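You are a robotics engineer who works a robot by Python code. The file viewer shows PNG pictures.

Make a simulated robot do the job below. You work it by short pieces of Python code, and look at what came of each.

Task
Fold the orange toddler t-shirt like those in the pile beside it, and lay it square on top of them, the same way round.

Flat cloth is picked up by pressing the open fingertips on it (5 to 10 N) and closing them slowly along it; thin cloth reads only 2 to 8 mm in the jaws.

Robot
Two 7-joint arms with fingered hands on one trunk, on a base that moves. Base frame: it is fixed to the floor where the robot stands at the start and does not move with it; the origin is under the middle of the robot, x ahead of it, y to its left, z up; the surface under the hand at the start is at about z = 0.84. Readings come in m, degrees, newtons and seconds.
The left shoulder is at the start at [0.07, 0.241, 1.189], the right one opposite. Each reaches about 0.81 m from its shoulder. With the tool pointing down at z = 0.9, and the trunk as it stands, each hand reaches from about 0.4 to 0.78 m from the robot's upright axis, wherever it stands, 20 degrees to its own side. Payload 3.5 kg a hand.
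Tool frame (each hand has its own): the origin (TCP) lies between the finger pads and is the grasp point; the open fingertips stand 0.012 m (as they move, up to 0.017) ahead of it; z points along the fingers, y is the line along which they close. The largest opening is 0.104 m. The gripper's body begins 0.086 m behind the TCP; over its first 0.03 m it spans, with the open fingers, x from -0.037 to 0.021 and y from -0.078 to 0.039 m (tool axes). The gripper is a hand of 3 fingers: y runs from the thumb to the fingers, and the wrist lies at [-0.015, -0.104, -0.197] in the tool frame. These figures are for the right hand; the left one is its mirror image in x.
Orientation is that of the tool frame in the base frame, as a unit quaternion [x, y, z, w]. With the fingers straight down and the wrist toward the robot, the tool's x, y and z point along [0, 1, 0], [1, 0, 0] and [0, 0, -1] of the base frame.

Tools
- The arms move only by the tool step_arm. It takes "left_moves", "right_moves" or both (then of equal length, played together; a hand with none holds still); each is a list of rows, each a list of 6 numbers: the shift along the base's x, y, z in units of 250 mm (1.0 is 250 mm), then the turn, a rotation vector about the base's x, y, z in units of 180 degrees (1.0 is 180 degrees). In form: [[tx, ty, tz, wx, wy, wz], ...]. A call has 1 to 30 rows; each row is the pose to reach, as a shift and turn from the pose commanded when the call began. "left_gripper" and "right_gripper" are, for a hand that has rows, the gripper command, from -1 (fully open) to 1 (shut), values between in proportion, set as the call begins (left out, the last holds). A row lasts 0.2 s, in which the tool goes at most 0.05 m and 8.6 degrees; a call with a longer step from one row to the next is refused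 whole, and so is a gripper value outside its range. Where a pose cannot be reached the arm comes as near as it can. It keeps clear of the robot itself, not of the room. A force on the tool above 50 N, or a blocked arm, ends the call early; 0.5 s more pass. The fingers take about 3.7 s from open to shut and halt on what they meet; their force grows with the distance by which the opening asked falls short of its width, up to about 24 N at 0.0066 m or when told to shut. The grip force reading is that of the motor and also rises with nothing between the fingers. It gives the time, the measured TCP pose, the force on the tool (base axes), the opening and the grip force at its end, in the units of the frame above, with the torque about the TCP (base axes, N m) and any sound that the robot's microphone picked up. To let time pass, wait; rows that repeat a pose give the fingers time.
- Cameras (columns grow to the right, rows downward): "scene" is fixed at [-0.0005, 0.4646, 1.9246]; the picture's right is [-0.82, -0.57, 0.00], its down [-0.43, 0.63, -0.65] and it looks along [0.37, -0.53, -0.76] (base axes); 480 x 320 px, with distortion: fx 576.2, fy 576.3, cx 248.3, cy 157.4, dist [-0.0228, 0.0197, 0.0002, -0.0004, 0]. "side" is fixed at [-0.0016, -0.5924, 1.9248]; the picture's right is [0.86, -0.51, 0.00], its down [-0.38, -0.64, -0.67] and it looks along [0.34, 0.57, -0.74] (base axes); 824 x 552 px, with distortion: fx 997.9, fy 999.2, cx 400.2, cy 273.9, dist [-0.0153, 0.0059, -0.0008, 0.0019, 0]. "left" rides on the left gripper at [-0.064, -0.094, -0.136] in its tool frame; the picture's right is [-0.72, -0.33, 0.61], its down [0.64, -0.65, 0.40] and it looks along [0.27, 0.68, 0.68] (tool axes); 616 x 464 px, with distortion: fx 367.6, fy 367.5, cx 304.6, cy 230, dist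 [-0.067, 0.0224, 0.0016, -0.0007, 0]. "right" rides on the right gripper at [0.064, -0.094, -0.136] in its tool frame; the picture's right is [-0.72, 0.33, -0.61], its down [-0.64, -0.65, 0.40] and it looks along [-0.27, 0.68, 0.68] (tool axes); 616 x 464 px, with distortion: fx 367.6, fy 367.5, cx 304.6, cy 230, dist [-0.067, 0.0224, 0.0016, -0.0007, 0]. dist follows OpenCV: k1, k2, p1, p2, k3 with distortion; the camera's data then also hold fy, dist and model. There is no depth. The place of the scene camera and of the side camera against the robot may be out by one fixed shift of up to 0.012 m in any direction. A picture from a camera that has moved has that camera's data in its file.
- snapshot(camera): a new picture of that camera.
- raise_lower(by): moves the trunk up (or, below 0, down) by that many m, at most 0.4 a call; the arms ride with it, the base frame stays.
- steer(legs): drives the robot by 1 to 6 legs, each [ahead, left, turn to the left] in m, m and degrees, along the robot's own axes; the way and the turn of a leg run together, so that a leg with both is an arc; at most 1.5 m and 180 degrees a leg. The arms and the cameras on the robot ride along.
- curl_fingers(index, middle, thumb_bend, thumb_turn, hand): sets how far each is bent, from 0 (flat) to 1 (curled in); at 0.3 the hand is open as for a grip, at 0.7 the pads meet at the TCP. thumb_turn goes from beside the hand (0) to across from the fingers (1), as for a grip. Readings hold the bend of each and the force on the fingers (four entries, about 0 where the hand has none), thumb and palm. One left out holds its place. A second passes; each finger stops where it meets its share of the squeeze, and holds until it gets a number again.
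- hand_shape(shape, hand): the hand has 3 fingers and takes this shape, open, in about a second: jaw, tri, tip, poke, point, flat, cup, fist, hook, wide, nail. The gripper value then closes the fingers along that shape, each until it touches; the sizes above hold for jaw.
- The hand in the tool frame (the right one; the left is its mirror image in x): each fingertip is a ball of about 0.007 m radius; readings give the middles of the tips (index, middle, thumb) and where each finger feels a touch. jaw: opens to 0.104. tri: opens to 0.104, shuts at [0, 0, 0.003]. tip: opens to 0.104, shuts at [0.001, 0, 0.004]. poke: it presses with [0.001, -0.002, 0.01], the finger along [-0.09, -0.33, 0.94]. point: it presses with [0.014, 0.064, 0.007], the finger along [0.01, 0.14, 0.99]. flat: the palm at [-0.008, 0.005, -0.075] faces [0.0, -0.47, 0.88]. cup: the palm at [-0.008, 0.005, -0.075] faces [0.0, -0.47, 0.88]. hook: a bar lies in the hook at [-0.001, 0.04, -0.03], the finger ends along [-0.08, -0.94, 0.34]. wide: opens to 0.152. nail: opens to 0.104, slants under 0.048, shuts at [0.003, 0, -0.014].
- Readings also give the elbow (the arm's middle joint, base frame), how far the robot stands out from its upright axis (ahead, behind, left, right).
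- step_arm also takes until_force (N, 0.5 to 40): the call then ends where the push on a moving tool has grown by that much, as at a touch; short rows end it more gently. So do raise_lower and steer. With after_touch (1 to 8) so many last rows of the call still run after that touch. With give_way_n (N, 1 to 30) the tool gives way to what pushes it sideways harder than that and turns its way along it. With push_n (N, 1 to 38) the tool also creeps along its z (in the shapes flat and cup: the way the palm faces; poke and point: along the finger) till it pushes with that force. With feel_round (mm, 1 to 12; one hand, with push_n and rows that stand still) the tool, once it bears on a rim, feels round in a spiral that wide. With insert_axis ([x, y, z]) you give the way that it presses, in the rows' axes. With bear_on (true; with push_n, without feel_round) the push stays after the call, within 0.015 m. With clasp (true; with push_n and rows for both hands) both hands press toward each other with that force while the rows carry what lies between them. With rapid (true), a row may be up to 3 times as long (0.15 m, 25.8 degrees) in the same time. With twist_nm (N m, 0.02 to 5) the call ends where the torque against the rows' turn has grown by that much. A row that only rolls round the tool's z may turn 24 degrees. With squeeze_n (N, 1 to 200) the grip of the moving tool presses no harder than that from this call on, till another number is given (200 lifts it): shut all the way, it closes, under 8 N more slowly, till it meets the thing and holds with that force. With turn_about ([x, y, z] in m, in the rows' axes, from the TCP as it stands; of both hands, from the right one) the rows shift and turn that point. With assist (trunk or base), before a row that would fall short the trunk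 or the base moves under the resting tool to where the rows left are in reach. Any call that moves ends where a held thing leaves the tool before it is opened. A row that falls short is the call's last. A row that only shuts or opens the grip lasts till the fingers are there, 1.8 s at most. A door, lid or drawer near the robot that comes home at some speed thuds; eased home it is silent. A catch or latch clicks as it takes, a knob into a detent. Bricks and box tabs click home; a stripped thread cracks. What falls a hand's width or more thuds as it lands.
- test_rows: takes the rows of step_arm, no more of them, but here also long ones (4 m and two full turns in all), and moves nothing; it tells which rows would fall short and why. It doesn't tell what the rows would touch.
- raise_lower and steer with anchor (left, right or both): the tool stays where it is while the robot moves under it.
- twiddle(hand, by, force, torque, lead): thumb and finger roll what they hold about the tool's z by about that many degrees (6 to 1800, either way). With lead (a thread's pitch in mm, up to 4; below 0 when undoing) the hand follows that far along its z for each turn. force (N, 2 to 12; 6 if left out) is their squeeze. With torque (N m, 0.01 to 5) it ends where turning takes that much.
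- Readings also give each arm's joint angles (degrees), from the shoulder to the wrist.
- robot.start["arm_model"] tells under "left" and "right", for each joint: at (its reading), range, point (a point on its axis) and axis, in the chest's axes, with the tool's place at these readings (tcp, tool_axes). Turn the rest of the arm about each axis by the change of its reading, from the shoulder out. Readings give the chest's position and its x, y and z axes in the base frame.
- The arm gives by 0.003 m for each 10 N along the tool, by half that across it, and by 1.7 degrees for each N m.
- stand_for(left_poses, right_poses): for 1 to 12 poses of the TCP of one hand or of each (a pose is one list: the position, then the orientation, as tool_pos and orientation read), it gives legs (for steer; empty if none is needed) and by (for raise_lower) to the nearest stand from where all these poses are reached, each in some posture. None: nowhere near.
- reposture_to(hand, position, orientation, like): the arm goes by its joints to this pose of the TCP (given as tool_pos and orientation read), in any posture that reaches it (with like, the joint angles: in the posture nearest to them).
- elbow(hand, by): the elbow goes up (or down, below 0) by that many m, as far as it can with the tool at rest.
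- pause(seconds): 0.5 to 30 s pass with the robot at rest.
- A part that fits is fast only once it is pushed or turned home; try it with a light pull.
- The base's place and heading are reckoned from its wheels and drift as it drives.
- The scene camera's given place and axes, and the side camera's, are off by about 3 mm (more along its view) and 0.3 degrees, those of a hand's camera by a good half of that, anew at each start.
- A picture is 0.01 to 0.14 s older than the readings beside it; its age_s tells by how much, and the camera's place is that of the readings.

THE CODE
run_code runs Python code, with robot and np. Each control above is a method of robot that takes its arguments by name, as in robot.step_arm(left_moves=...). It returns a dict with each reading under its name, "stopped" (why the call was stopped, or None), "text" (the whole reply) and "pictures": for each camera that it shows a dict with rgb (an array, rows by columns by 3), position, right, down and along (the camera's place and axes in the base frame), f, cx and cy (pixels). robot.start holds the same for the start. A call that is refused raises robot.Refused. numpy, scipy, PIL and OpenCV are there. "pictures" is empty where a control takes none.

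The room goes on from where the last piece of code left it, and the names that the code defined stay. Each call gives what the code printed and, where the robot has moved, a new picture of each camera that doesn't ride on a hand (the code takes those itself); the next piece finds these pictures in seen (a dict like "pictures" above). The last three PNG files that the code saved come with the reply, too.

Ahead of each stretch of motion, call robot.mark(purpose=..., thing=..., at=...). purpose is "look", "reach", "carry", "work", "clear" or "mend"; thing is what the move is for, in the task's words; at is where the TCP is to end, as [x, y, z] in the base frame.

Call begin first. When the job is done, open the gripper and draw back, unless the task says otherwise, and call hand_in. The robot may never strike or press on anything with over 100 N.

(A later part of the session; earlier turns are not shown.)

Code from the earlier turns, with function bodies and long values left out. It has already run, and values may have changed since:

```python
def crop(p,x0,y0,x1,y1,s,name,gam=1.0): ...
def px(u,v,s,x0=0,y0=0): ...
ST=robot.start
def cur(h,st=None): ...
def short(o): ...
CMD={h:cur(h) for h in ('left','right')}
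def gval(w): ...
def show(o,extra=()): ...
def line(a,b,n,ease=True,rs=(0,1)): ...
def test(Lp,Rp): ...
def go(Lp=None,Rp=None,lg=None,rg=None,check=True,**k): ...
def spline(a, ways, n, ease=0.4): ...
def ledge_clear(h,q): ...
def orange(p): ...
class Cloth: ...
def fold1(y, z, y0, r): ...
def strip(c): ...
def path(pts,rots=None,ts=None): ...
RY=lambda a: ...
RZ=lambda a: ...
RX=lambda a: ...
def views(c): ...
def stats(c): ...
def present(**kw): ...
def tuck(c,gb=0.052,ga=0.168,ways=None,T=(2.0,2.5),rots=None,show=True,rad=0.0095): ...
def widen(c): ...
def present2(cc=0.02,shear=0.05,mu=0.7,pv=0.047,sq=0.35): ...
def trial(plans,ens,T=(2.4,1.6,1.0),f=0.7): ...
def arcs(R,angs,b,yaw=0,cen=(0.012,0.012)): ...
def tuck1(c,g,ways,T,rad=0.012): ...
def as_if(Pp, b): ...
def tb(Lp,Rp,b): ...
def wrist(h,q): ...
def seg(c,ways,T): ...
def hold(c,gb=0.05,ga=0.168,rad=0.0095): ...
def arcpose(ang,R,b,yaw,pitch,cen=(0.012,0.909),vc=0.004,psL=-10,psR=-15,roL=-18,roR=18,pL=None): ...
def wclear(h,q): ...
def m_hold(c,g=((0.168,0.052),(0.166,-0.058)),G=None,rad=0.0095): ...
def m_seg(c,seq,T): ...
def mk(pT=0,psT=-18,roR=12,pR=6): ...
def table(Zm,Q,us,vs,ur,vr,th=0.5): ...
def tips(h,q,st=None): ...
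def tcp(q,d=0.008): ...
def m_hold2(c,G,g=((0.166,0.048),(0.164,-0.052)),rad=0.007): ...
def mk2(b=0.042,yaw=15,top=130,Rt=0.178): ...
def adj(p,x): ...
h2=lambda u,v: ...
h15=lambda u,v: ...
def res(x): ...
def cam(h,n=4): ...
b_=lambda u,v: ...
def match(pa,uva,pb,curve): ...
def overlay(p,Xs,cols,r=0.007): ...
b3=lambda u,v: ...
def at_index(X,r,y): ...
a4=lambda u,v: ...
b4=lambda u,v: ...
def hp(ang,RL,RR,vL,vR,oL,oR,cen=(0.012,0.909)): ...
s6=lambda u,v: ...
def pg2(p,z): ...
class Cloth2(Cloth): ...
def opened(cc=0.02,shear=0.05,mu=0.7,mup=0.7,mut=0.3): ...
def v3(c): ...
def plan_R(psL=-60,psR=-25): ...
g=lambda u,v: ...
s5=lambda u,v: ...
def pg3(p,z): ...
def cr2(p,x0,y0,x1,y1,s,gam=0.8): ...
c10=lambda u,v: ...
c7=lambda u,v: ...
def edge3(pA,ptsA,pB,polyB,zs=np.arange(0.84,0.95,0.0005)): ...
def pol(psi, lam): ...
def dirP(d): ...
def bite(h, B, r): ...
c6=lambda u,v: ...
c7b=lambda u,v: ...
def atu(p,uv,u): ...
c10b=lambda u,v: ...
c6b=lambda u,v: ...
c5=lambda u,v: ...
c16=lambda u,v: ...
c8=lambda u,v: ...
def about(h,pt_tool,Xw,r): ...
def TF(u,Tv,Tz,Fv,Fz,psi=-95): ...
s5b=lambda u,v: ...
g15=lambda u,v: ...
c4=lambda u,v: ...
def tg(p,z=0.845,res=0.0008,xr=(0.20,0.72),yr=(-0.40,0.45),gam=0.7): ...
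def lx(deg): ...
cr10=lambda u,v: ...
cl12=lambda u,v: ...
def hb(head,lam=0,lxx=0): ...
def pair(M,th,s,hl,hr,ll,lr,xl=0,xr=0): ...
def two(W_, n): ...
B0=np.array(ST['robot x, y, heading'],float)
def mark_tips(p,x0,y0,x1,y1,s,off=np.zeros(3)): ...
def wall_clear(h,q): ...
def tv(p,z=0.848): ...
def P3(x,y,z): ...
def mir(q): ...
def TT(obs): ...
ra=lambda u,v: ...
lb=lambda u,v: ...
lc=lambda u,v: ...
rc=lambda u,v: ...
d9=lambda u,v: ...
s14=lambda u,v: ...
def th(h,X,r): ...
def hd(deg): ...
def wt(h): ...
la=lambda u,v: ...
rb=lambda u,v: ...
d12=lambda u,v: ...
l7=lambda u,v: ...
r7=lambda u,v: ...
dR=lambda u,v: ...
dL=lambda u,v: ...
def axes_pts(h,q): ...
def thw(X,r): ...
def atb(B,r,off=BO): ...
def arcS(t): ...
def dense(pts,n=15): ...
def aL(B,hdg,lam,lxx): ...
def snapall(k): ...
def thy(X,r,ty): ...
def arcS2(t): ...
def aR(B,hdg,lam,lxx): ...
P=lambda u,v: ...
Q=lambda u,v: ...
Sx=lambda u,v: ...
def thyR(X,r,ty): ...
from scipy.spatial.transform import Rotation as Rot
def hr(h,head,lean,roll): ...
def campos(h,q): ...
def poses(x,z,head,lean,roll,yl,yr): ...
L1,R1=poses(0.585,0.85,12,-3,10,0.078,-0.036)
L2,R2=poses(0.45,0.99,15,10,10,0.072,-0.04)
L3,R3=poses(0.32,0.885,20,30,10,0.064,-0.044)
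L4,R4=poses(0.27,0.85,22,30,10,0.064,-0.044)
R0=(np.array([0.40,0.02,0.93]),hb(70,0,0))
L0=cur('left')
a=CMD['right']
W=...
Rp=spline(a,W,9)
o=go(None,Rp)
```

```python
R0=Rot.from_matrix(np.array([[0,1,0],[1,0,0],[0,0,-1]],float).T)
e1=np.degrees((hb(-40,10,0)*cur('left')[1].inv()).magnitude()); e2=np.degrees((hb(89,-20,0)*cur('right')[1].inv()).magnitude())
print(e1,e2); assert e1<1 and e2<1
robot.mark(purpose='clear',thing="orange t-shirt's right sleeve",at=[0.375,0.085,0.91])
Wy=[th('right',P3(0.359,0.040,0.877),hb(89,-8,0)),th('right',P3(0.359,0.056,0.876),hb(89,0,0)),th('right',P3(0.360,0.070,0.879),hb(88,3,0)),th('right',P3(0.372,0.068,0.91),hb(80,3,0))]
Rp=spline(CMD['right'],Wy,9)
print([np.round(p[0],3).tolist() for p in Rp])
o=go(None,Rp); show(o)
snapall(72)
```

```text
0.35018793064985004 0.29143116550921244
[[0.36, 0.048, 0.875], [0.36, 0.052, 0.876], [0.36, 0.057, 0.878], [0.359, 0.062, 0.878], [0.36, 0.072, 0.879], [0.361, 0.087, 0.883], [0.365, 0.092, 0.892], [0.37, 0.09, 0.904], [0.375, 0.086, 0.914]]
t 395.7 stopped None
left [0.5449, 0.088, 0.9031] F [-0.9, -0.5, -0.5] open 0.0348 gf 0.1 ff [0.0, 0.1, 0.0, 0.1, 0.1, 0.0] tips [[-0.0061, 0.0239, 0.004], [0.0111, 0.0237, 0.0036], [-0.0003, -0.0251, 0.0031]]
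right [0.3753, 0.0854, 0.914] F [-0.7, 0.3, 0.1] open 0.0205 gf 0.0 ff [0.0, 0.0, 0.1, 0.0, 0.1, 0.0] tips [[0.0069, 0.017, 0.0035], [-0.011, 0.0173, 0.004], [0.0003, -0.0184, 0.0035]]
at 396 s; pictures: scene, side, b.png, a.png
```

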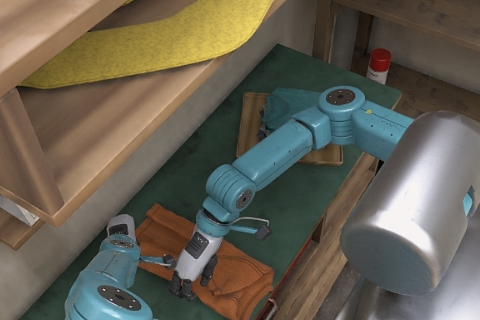

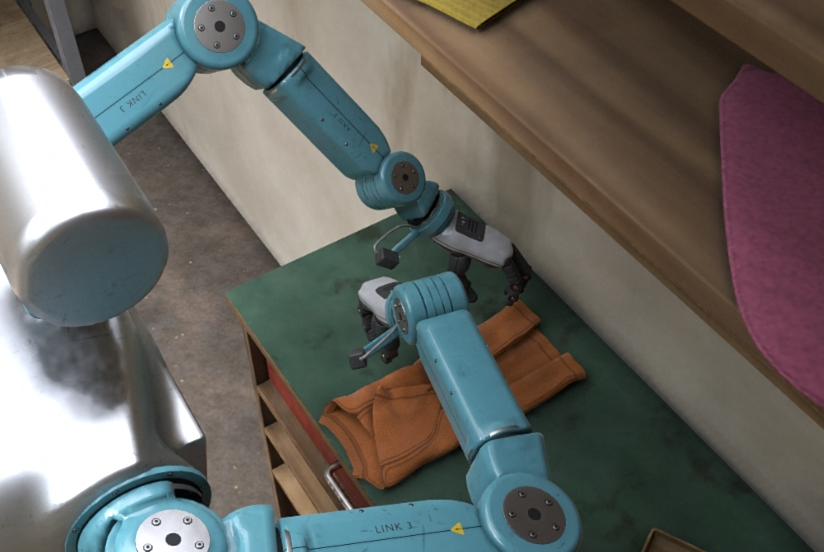

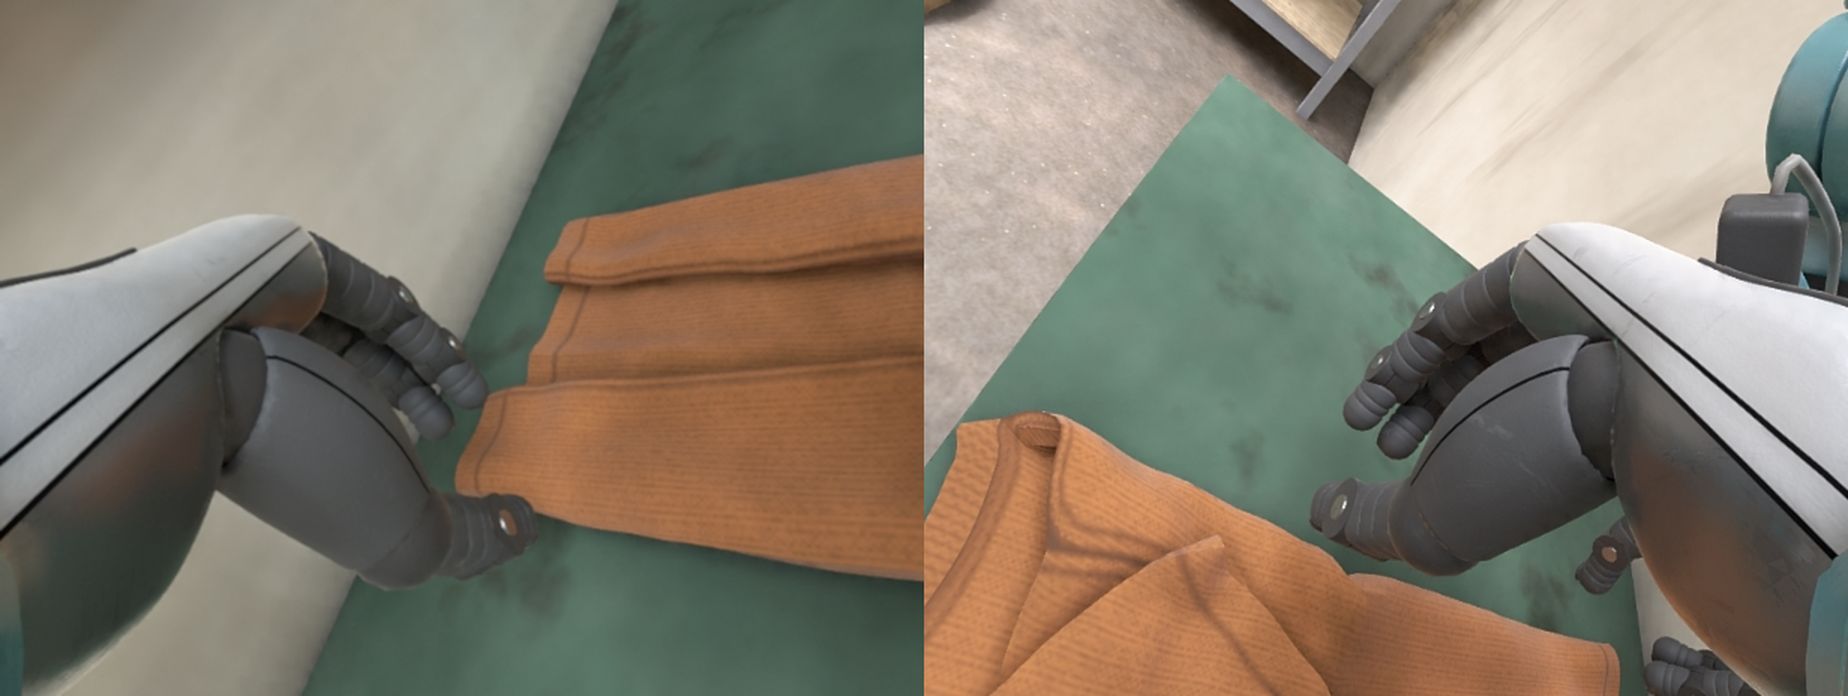

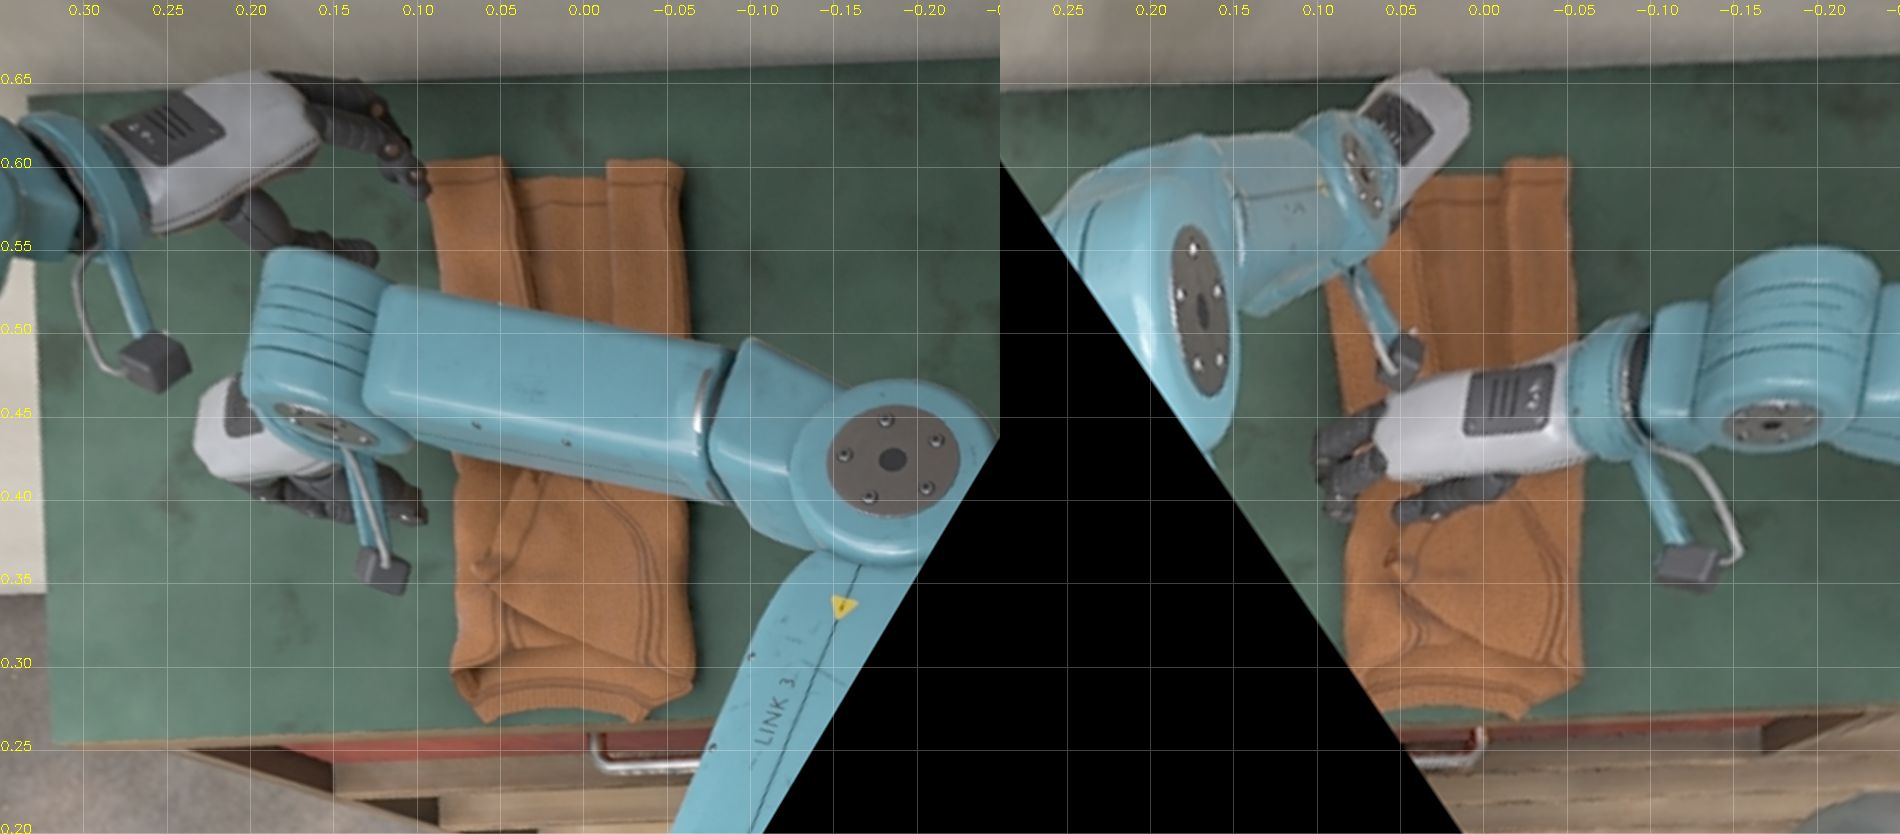

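```python
def hsph(h,q):
    s=-1 if h=='left' else 1
    P=[]
    for t in np.linspace(0,1,6): P.append((np.array([0,0.02,-0.095])*(1-t)+np.array([-0.015*s,-0.104,-0.197])*t,0.032+0.013*t))
    for t in np.linspace(0,1,4): P.append((np.array([0,0.02,0])*(1-t)+np.array([0,0.035,-0.07])*t,0.018))
    for t in np.linspace(0,1,4): P.append((np.array([0,-0.022,0])*(1-t)+np.array([0.005*s,-0.05,-0.08])*t,0.01+0.01*t))
    P.append((np.array([0.066*s,-0.098,-0.142]),0.024))
    P.append((np.array([0.04*s,-0.10,-0.165]),0.012))
    return np.array([q[0]+q[1].apply(p) for p,_ in P]),np.array([r for _,r in P])
def hh(L,R):
    A,ra=hsph('left',L);B,rb=hsph('right',R)
    return (np.linalg.norm(A[:,None]-B[None],axis=2)-ra[:,None]-rb[None]).min()
print('now',hh(cur('left'),cur('right')))
crop(pl72,290,110,470,370,4,'a.png',0.8)
crop(D72,450,280,610,400,8,'b.png',0.8)
crop(S72,120,190,200,260,12,'c.png',0.8)
```

```text
now -0.017400036566320186
at 396 s; pictures: a.png, b.png, c.png
```

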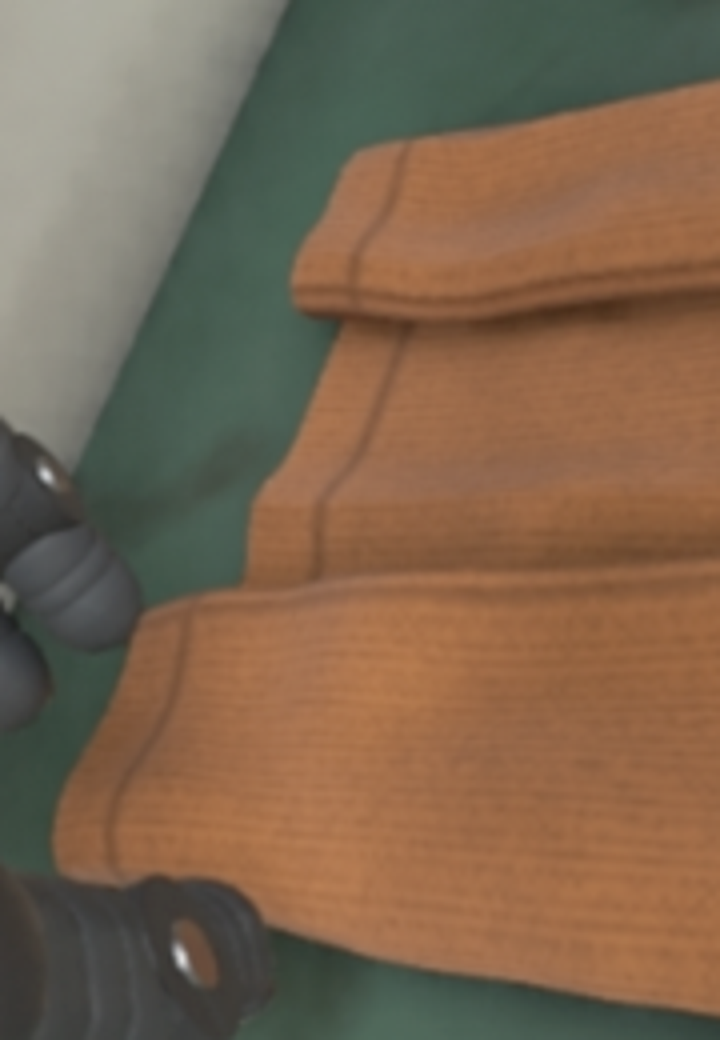

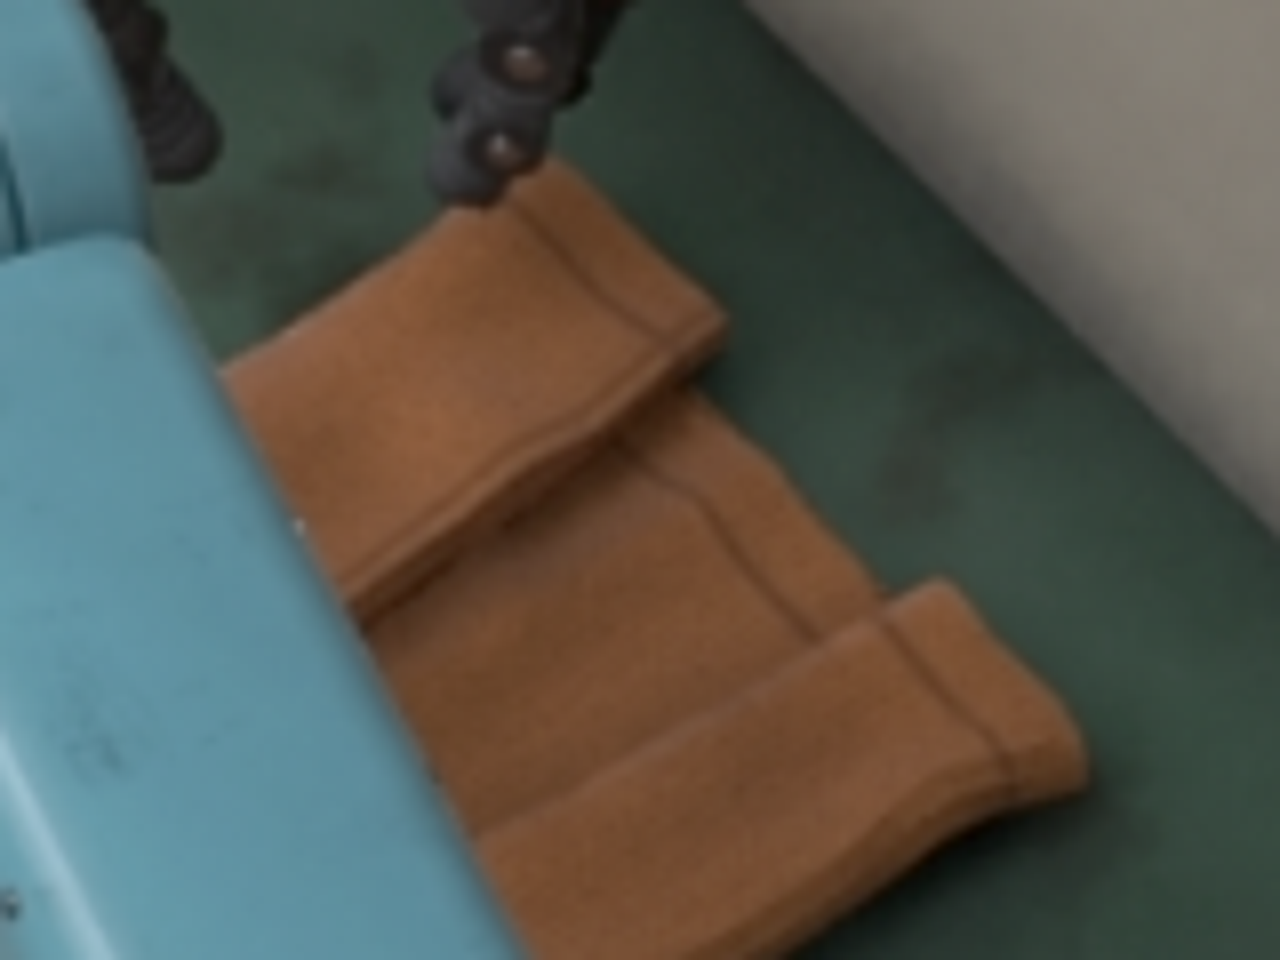

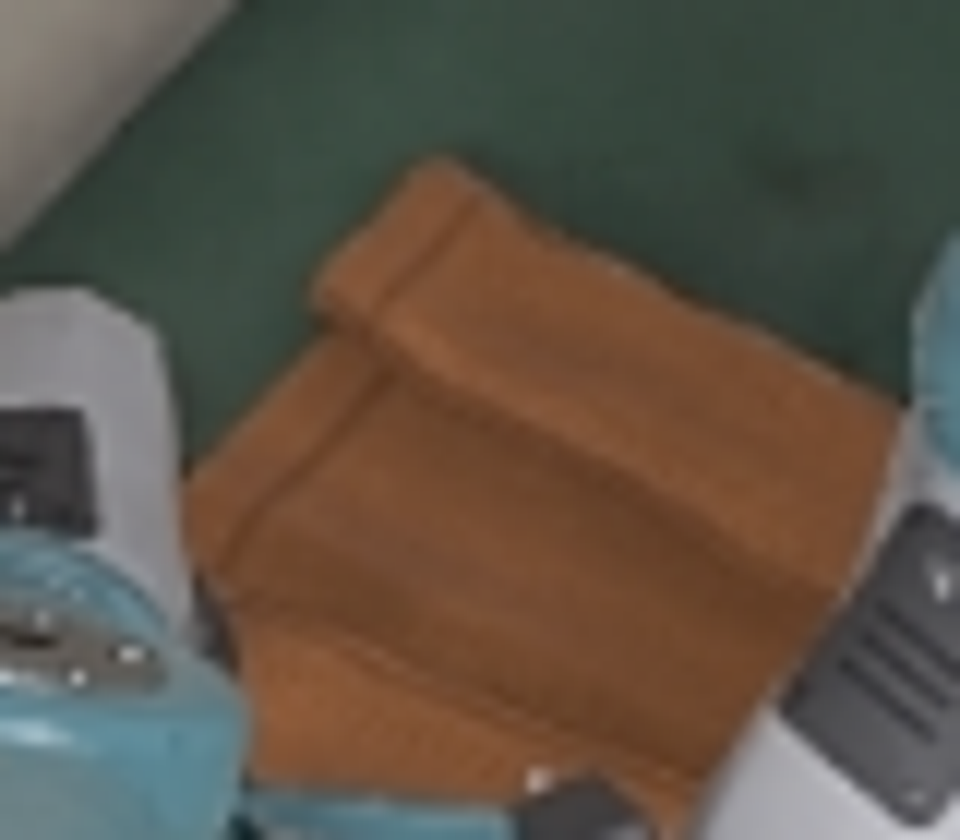

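```python
for nm,l,d in [('Lout',(55,850),(555,160)),('Lin',(140,615),(725,318)),('base',(255,500),(770,460)),('Rin',(295,295),(940,578)),('Rout',(352,155),(1070,725))]:
    print(nm,TT([(pl72,px(*l,4,290,110)),(D72,px(*d,8,450,280))]))
CMD['left']=cur('left')
HL=(P3(0.574,0.079,0.888),hr('left',12,-3,10)); HR=(P3(0.576,-0.037,0.888),hr('right',12,-3,10))
Rp=spline(CMD['right'],[(P3(0.378,0.02,0.922),hb(62,3,0)),(P3(0.45,-0.04,0.922),hr('right',35,2,5)),(P3(0.53,-0.043,0.908),hr('right',18,0,10)),HR],14)
Lp=line(CMD['left'],HL,14)
print(np.round([hh(l,r) for l,r in zip(Lp,Rp)],3))
print(short(test(Lp,Rp)) if 1 else '')
print([round(wclear('left',q),3) for q in Lp[-2:]],[round(wclear('right',q),3) for q in Rp[-2:]],ledge_clear('left',HL),ledge_clear('right',HR))
```

```text
Lout (array([0.6015, 0.0936, 0.8548]), array([0.0005, 0.0005]))
Lin (array([0.6061, 0.0498, 0.8548]), array([0.0003, 0.0003]))
base (array([0.5961, 0.0231, 0.8503]), array([0.0009, 0.0009]))
Rin (array([ 0.6004, -0.0166,  0.8582]), array([0.0014, 0.0014]))
Rout (array([ 0.6015, -0.0508,  0.8574]), array([0.0006, 0.0006]))
[-0.01   0.001  0.013  0.026  0.038  0.05   0.062  0.072  0.081  0.085  0.066  0.049  0.037  0.029]
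['l:ok', 'r:ok']
[np.float64(0.101), np.float64(0.1)] [np.float64(0.116), np.float64(0.107)] 0.11046107913285819 0.11046107913285819
at 396 s; pictures: scene, side
```

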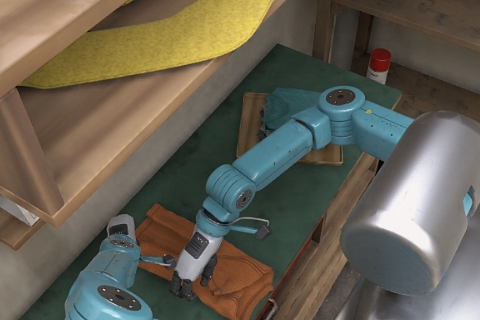

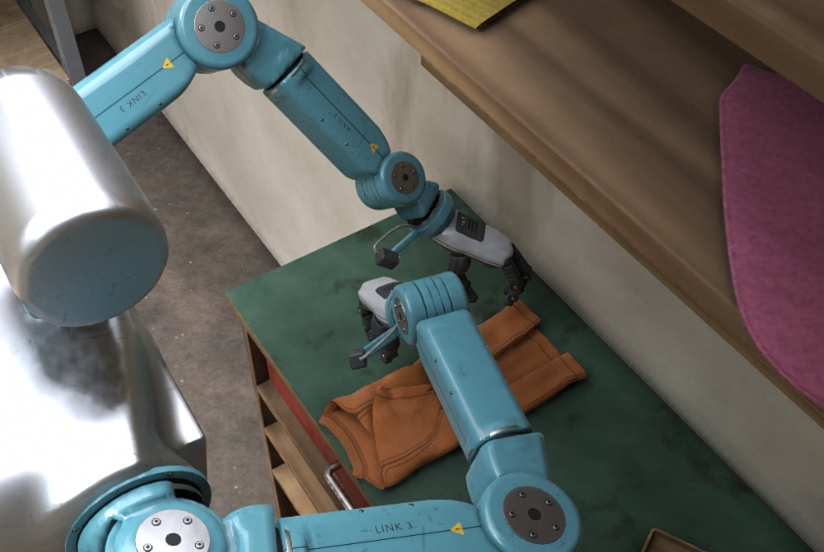

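```python
robot.mark(purpose='reach',thing="orange t-shirt's hem corners",at=[0.588,0.075,0.85])
HL=(P3(0.589,0.075,0.882),hr('left',12,-3,9)); HR=(P3(0.587,-0.036,0.882),hr('right',12,-3,9))
Rp=spline(CMD['right'],[(P3(0.374,0.02,0.922),hb(62,3,0)),(P3(0.45,-0.04,0.922),hr('right',35,2,5)),(P3(0.54,-0.043,0.908),hr('right',18,0,9)),HR],15)
Lp=line(CMD['left'],HL,15)
print(np.round([hh(l,r) for l,r in zip(Lp,Rp)],3))
o=go(Lp,Rp,gval(0.034),gval(0.034)); show(o)
print(np.round(wt('left'),4),np.round(wt('right'),4))
snapall(73)
```

```text
[-0.009  0.002  0.015  0.027  0.037  0.047  0.057  0.065  0.072  0.078  0.074  0.055  0.04   0.027  0.019]
t 399.2 stopped None
left [0.5897, 0.0746, 0.8817] F [-0.7, -0.3, -1.2] open 0.0348 gf 0.0 ff [0.1, 0.0, 0.0, 0.1, 0.1, 0.0] tips [[-0.0061, 0.0239, 0.004], [0.0111, 0.0237, 0.0036], [-0.0003, -0.0251, 0.0031]]
right [0.5874, -0.0358, 0.8817] F [-0.2, 0.8, 0.7] open 0.0325 gf 0.1 ff [0.0, 0.1, 0.1, 0.0, 0.0, 0.1] tips [[0.0057, 0.0244, 0.0042], [-0.0112, 0.0244, 0.004], [0.0001, -0.0252, 0.0026]]
[[0.6116 0.063  0.8783]
 [0.615  0.0797 0.8761]
 [0.565  0.0792 0.8791]] [[ 0.6098 -0.0244  0.878 ]
 [ 0.6134 -0.0408  0.8756]
 [ 0.5626 -0.0408  0.8796]]
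at 399 s; pictures: scene, side, b.png, a.png
```

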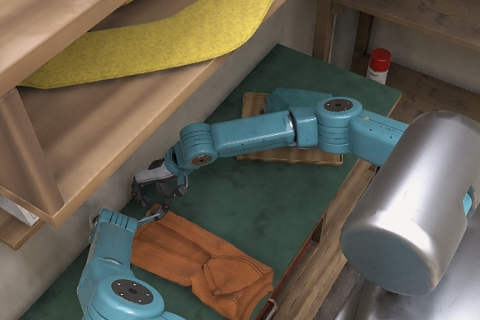

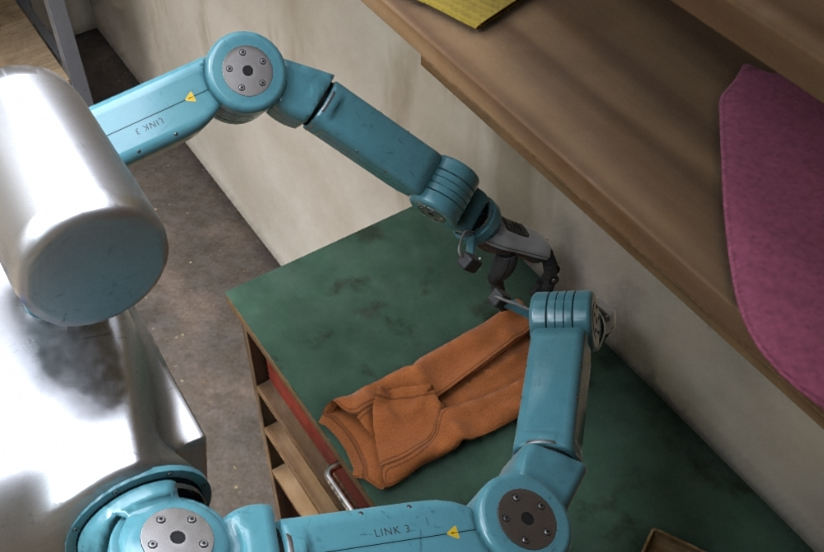

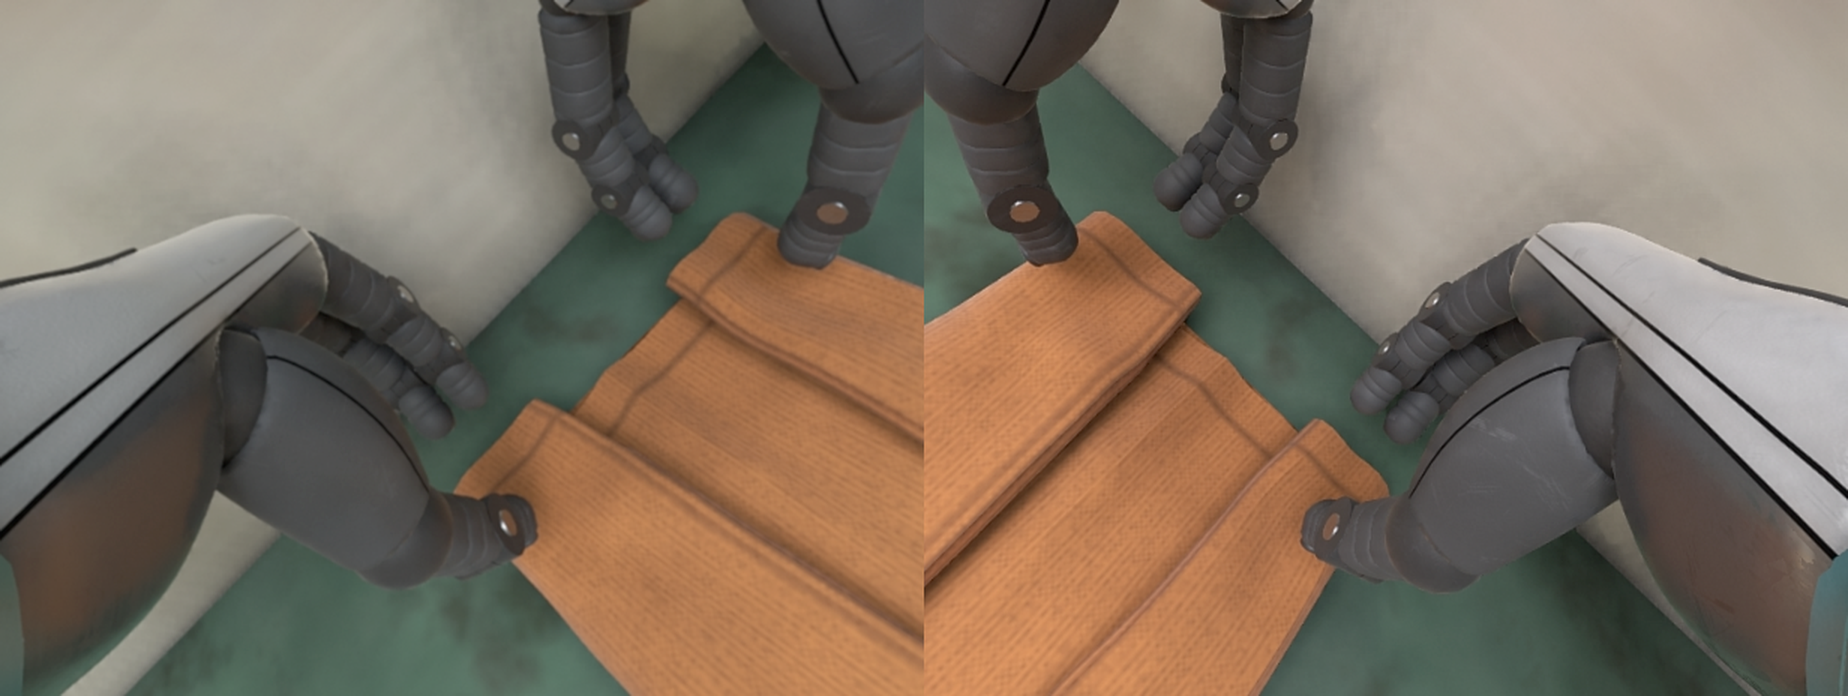

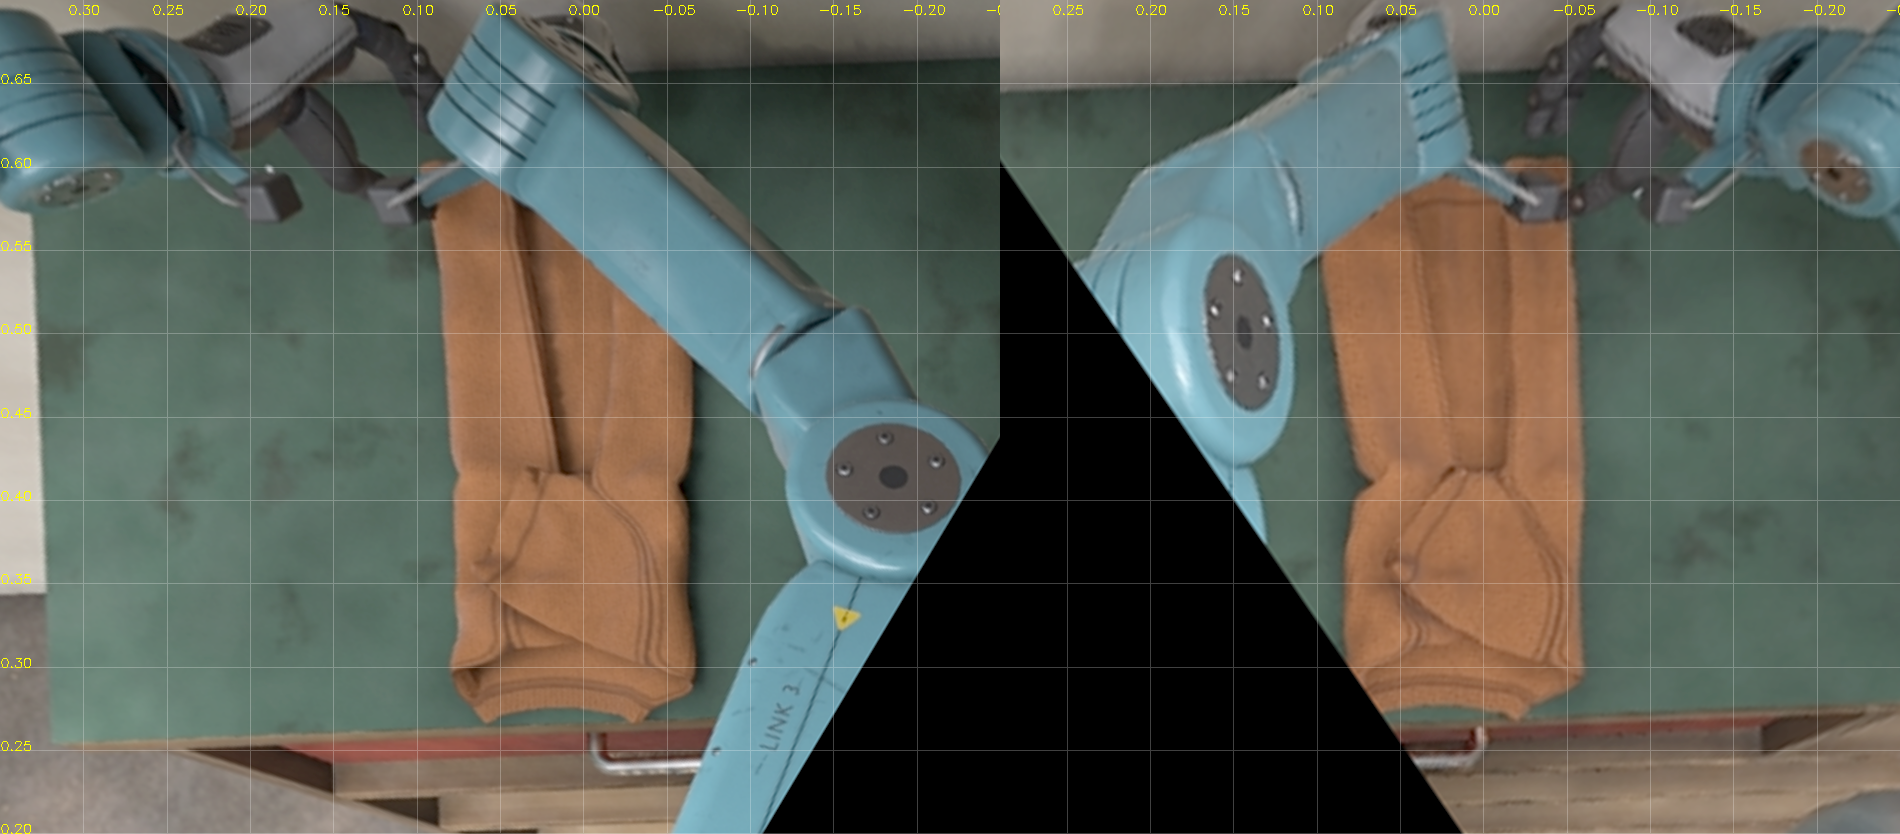

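```python
for nm,l,r in [('Lin',(535,400),(276,293)),('base',(625,357),(320,376)),('Rin',(668,280),(393,420)),('Rout',(738,212),(461,485))]:
    print(nm,TT([(pl73,px(*l,1.5)),(pr73,px(*r,1.5))]))
a=CMD['left'];b=CMD['right']
Lp=[(P3(0.590,0.075,z),a[1]) for z in (0.874,0.866,0.861,0.858,0.856)]
Rp=[(P3(0.587,-0.036,z),b[1]) for z in (0.874,0.866,0.861,0.858,0.856)]
o=go(Lp,Rp); show(o)
print(np.round(wt('left'),4),np.round(wt('right'),4))
snapall(74)
```

```text
Lin (array([0.607 , 0.0482, 0.8526]), array([0.0002, 0.0002]))
base (array([0.596 , 0.0133, 0.8491]), array([0.0008, 0.0008]))
Rin (array([ 0.6008, -0.0175,  0.8564]), array([0., 0.]))
Rout (array([ 0.5976, -0.0512,  0.8612]), array([0.0003, 0.0003]))
t 400.5 stopped None
left [0.5906, 0.0749, 0.8565] F [-0.1, -0.8, -0.7] open 0.035 gf 0.0 ff [0.0, 0.0, 0.0, 0.0, 0.1, 0.0] tips [[-0.0061, 0.0239, 0.004], [0.0111, 0.0237, 0.0036], [-0.0003, -0.0251, 0.0031]]
right [0.5875, -0.036, 0.8556] F [-0.2, 0.6, 1.4] open 0.0328 gf 0.2 ff [0.0, 0.0, 0.0, 0.1, 0.1, 0.1] tips [[0.0057, 0.0244, 0.0042], [-0.0112, 0.0244, 0.004], [0.0001, -0.0252, 0.0026]]
[[0.6125 0.0633 0.8532]
 [0.6159 0.0801 0.8509]
 [0.5659 0.0795 0.8538]] [[ 0.6099 -0.0246  0.8519]
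 [ 0.6135 -0.041   0.8495]
 [ 0.5627 -0.041   0.8535]]
at 400 s; pictures: scene, side, b.png, a.png
```

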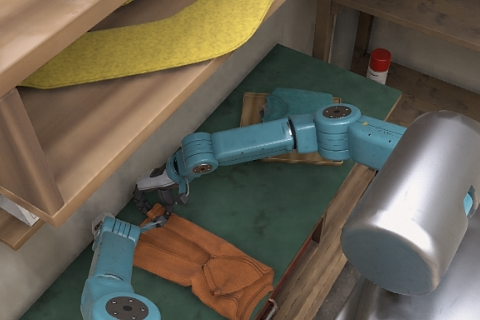

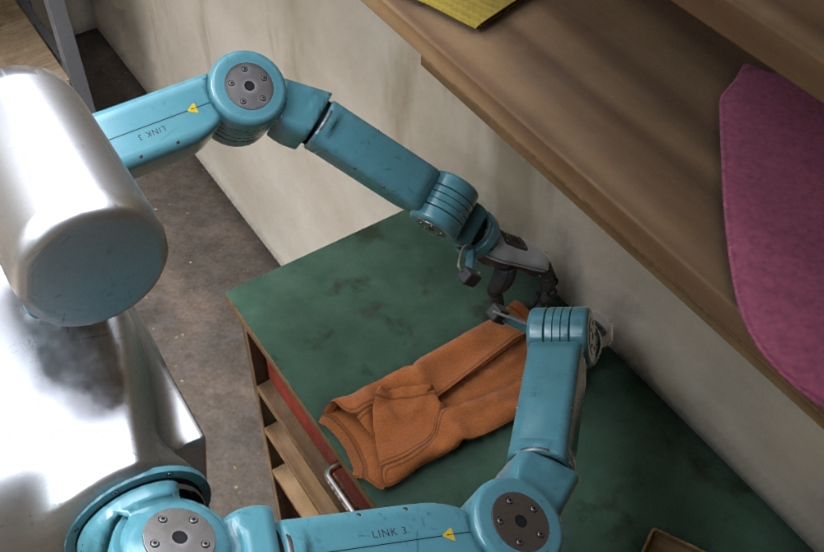

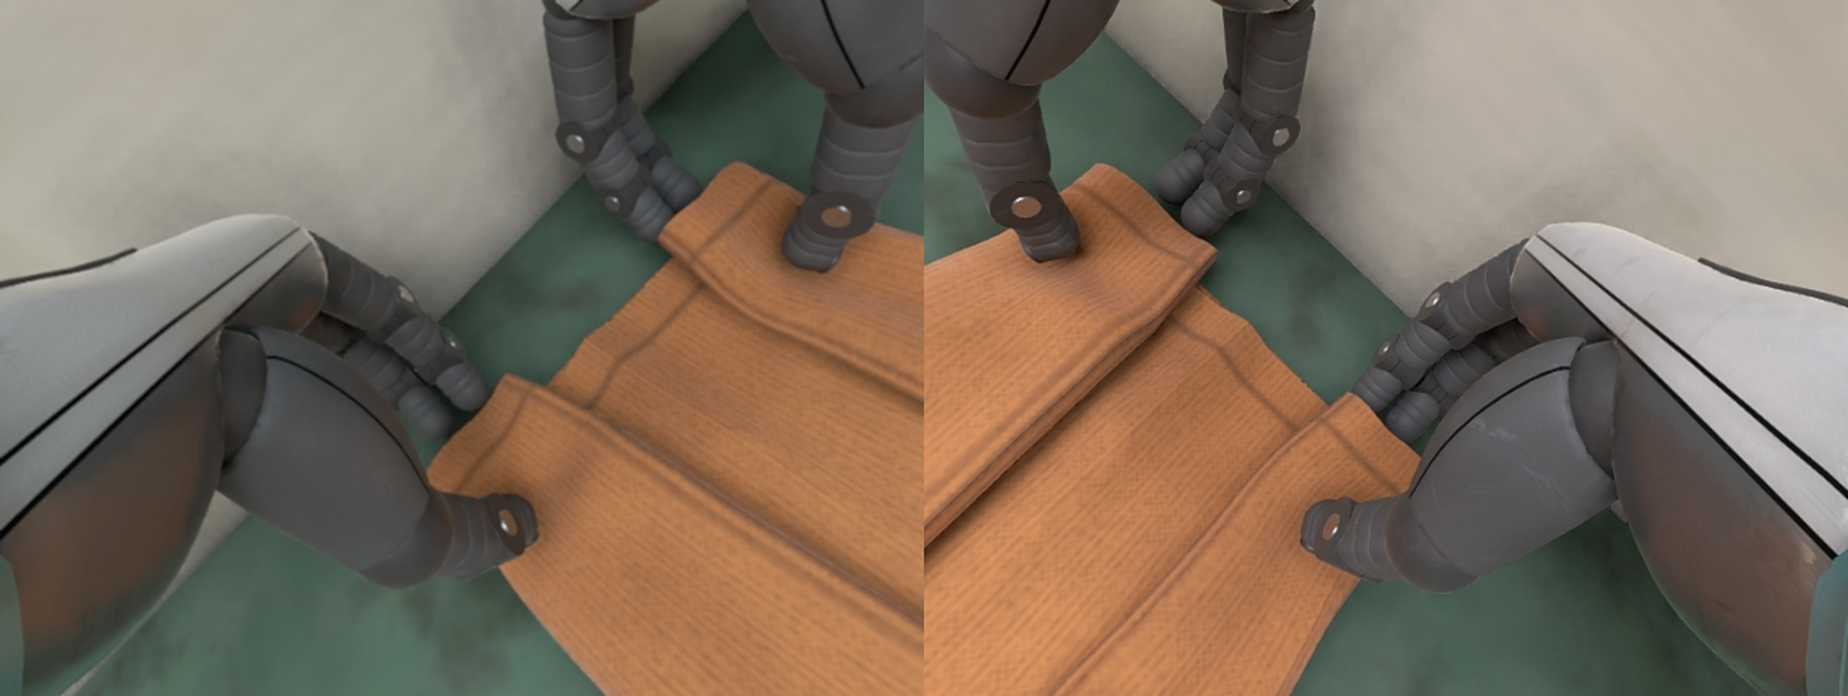

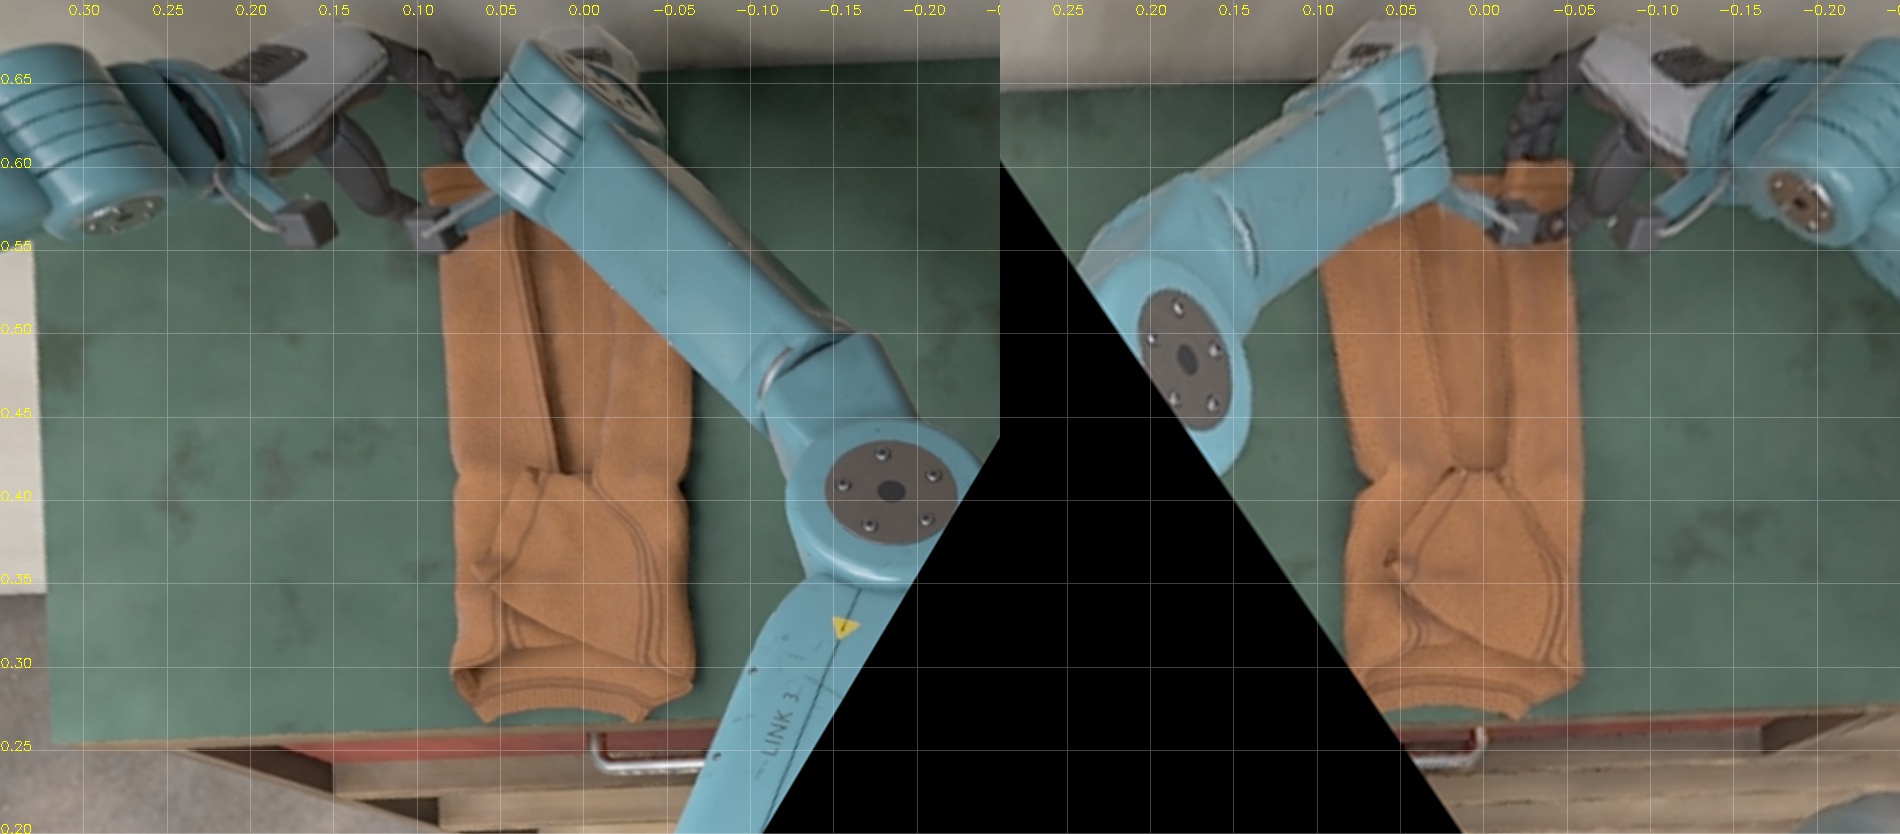

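```python
robot.mark(purpose='reach',thing="orange t-shirt's hem corners",at=[0.574,0.078,0.853])
qL=hr('left',12,-1,8); qR=hr('right',12,-1,8)
Lp=[(P3(0.590,0.075,z),qL) for z in (0.8545,0.853,0.853)]
Rp=[(P3(0.587,-0.036,z),qR) for z in (0.8545,0.853,0.853)]
o=go(Lp,Rp,push_n=5); show(o)
print(np.round(wt('left'),4),np.round(wt('right'),4))
```

```text
t 401.6 stopped None
left [0.5897, 0.0746, 0.8545] F [-0.1, -0.1, 8.5] open 0.0343 gf 0.1 ff [0.1, 0.1, 0.0, 0.0, 0.1, 0.0] tips [[-0.0061, 0.0239, 0.004], [0.0111, 0.0237, 0.0036], [-0.0007, -0.0236, 0.003]]
right [0.5867, -0.0356, 0.8551] F [-0.1, -0.4, 5.6] open 0.0333 gf 0.2 ff [0.0, 0.0, 0.1, 0.1, 0.0, 0.1] tips [[0.0057, 0.0244, 0.0042], [-0.0112, 0.0244, 0.004], [0.0002, -0.0244, 0.0038]]
[[0.6117 0.0631 0.8517]
 [0.6152 0.0798 0.8497]
 [0.5664 0.0785 0.8513]] [[ 0.6093 -0.0244  0.852 ]
 [ 0.6128 -0.0408  0.8499]
 [ 0.5627 -0.04    0.8511]]
at 402 s; pictures: scene, side
```

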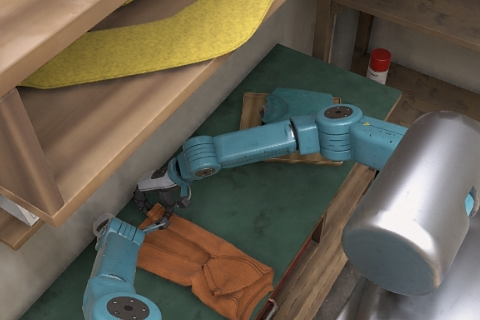

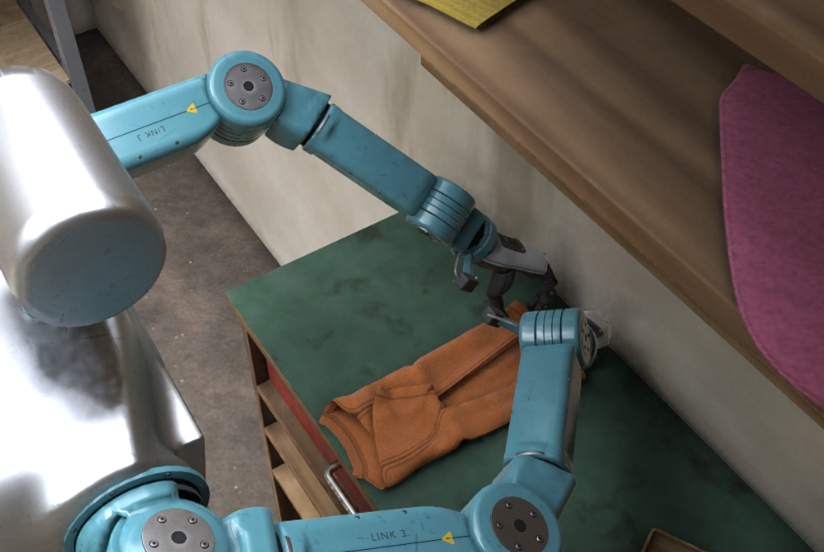

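```python
a=CMD['left'];b=CMD['right']
print(a[0],b[0])
ks=[1/6,2/6,3/6,4/6,5/6,1,1,1,1]
Lp=[(a[0]+k*P3(-0.014,0.003,0),a[1]) for k in ks]
Rp=[(b[0]+k*P3(-0.014,-0.003,0),b[1]) for k in ks]
o=go(Lp,Rp,1,1,push_n=5); show(o)
print(np.round(wt('left'),4),np.round(wt('right'),4))
snapall(75)
```

```text
[0.5897 0.0746 0.8545] [ 0.5867 -0.0356  0.8551]
t 404.0 stopped None
left [0.5763, 0.077, 0.8553] F [-1.5, -0.5, 5.3] open 0.0 gf 23.7 ff [0.1, 0.0, 0.0, 0.1, 0.0, 0.1] tips [[-0.0079, 0.0043, 0.0054], [0.011, 0.0029, 0.0039], [0.0, -0.0088, 0.0033]]
right [0.5738, -0.0389, 0.8555] F [1.3, -0.8, 5.2] open 0.0 gf 23.9 ff [0.0, 0.0, 0.0, 0.0, 0.1, 0.0] tips [[0.0056, 0.0037, 0.0045], [-0.0078, 0.0032, 0.0052], [0.0006, -0.0109, 0.0039]]
[[0.5788 0.0677 0.8511]
 [0.5814 0.0865 0.85  ]
 [0.5677 0.0784 0.8519]] [[ 0.5762 -0.0321  0.8519]
 [ 0.5785 -0.0451  0.8493]
 [ 0.563  -0.0401  0.8515]]
at 404 s; pictures: scene, side, b.png, a.png
```

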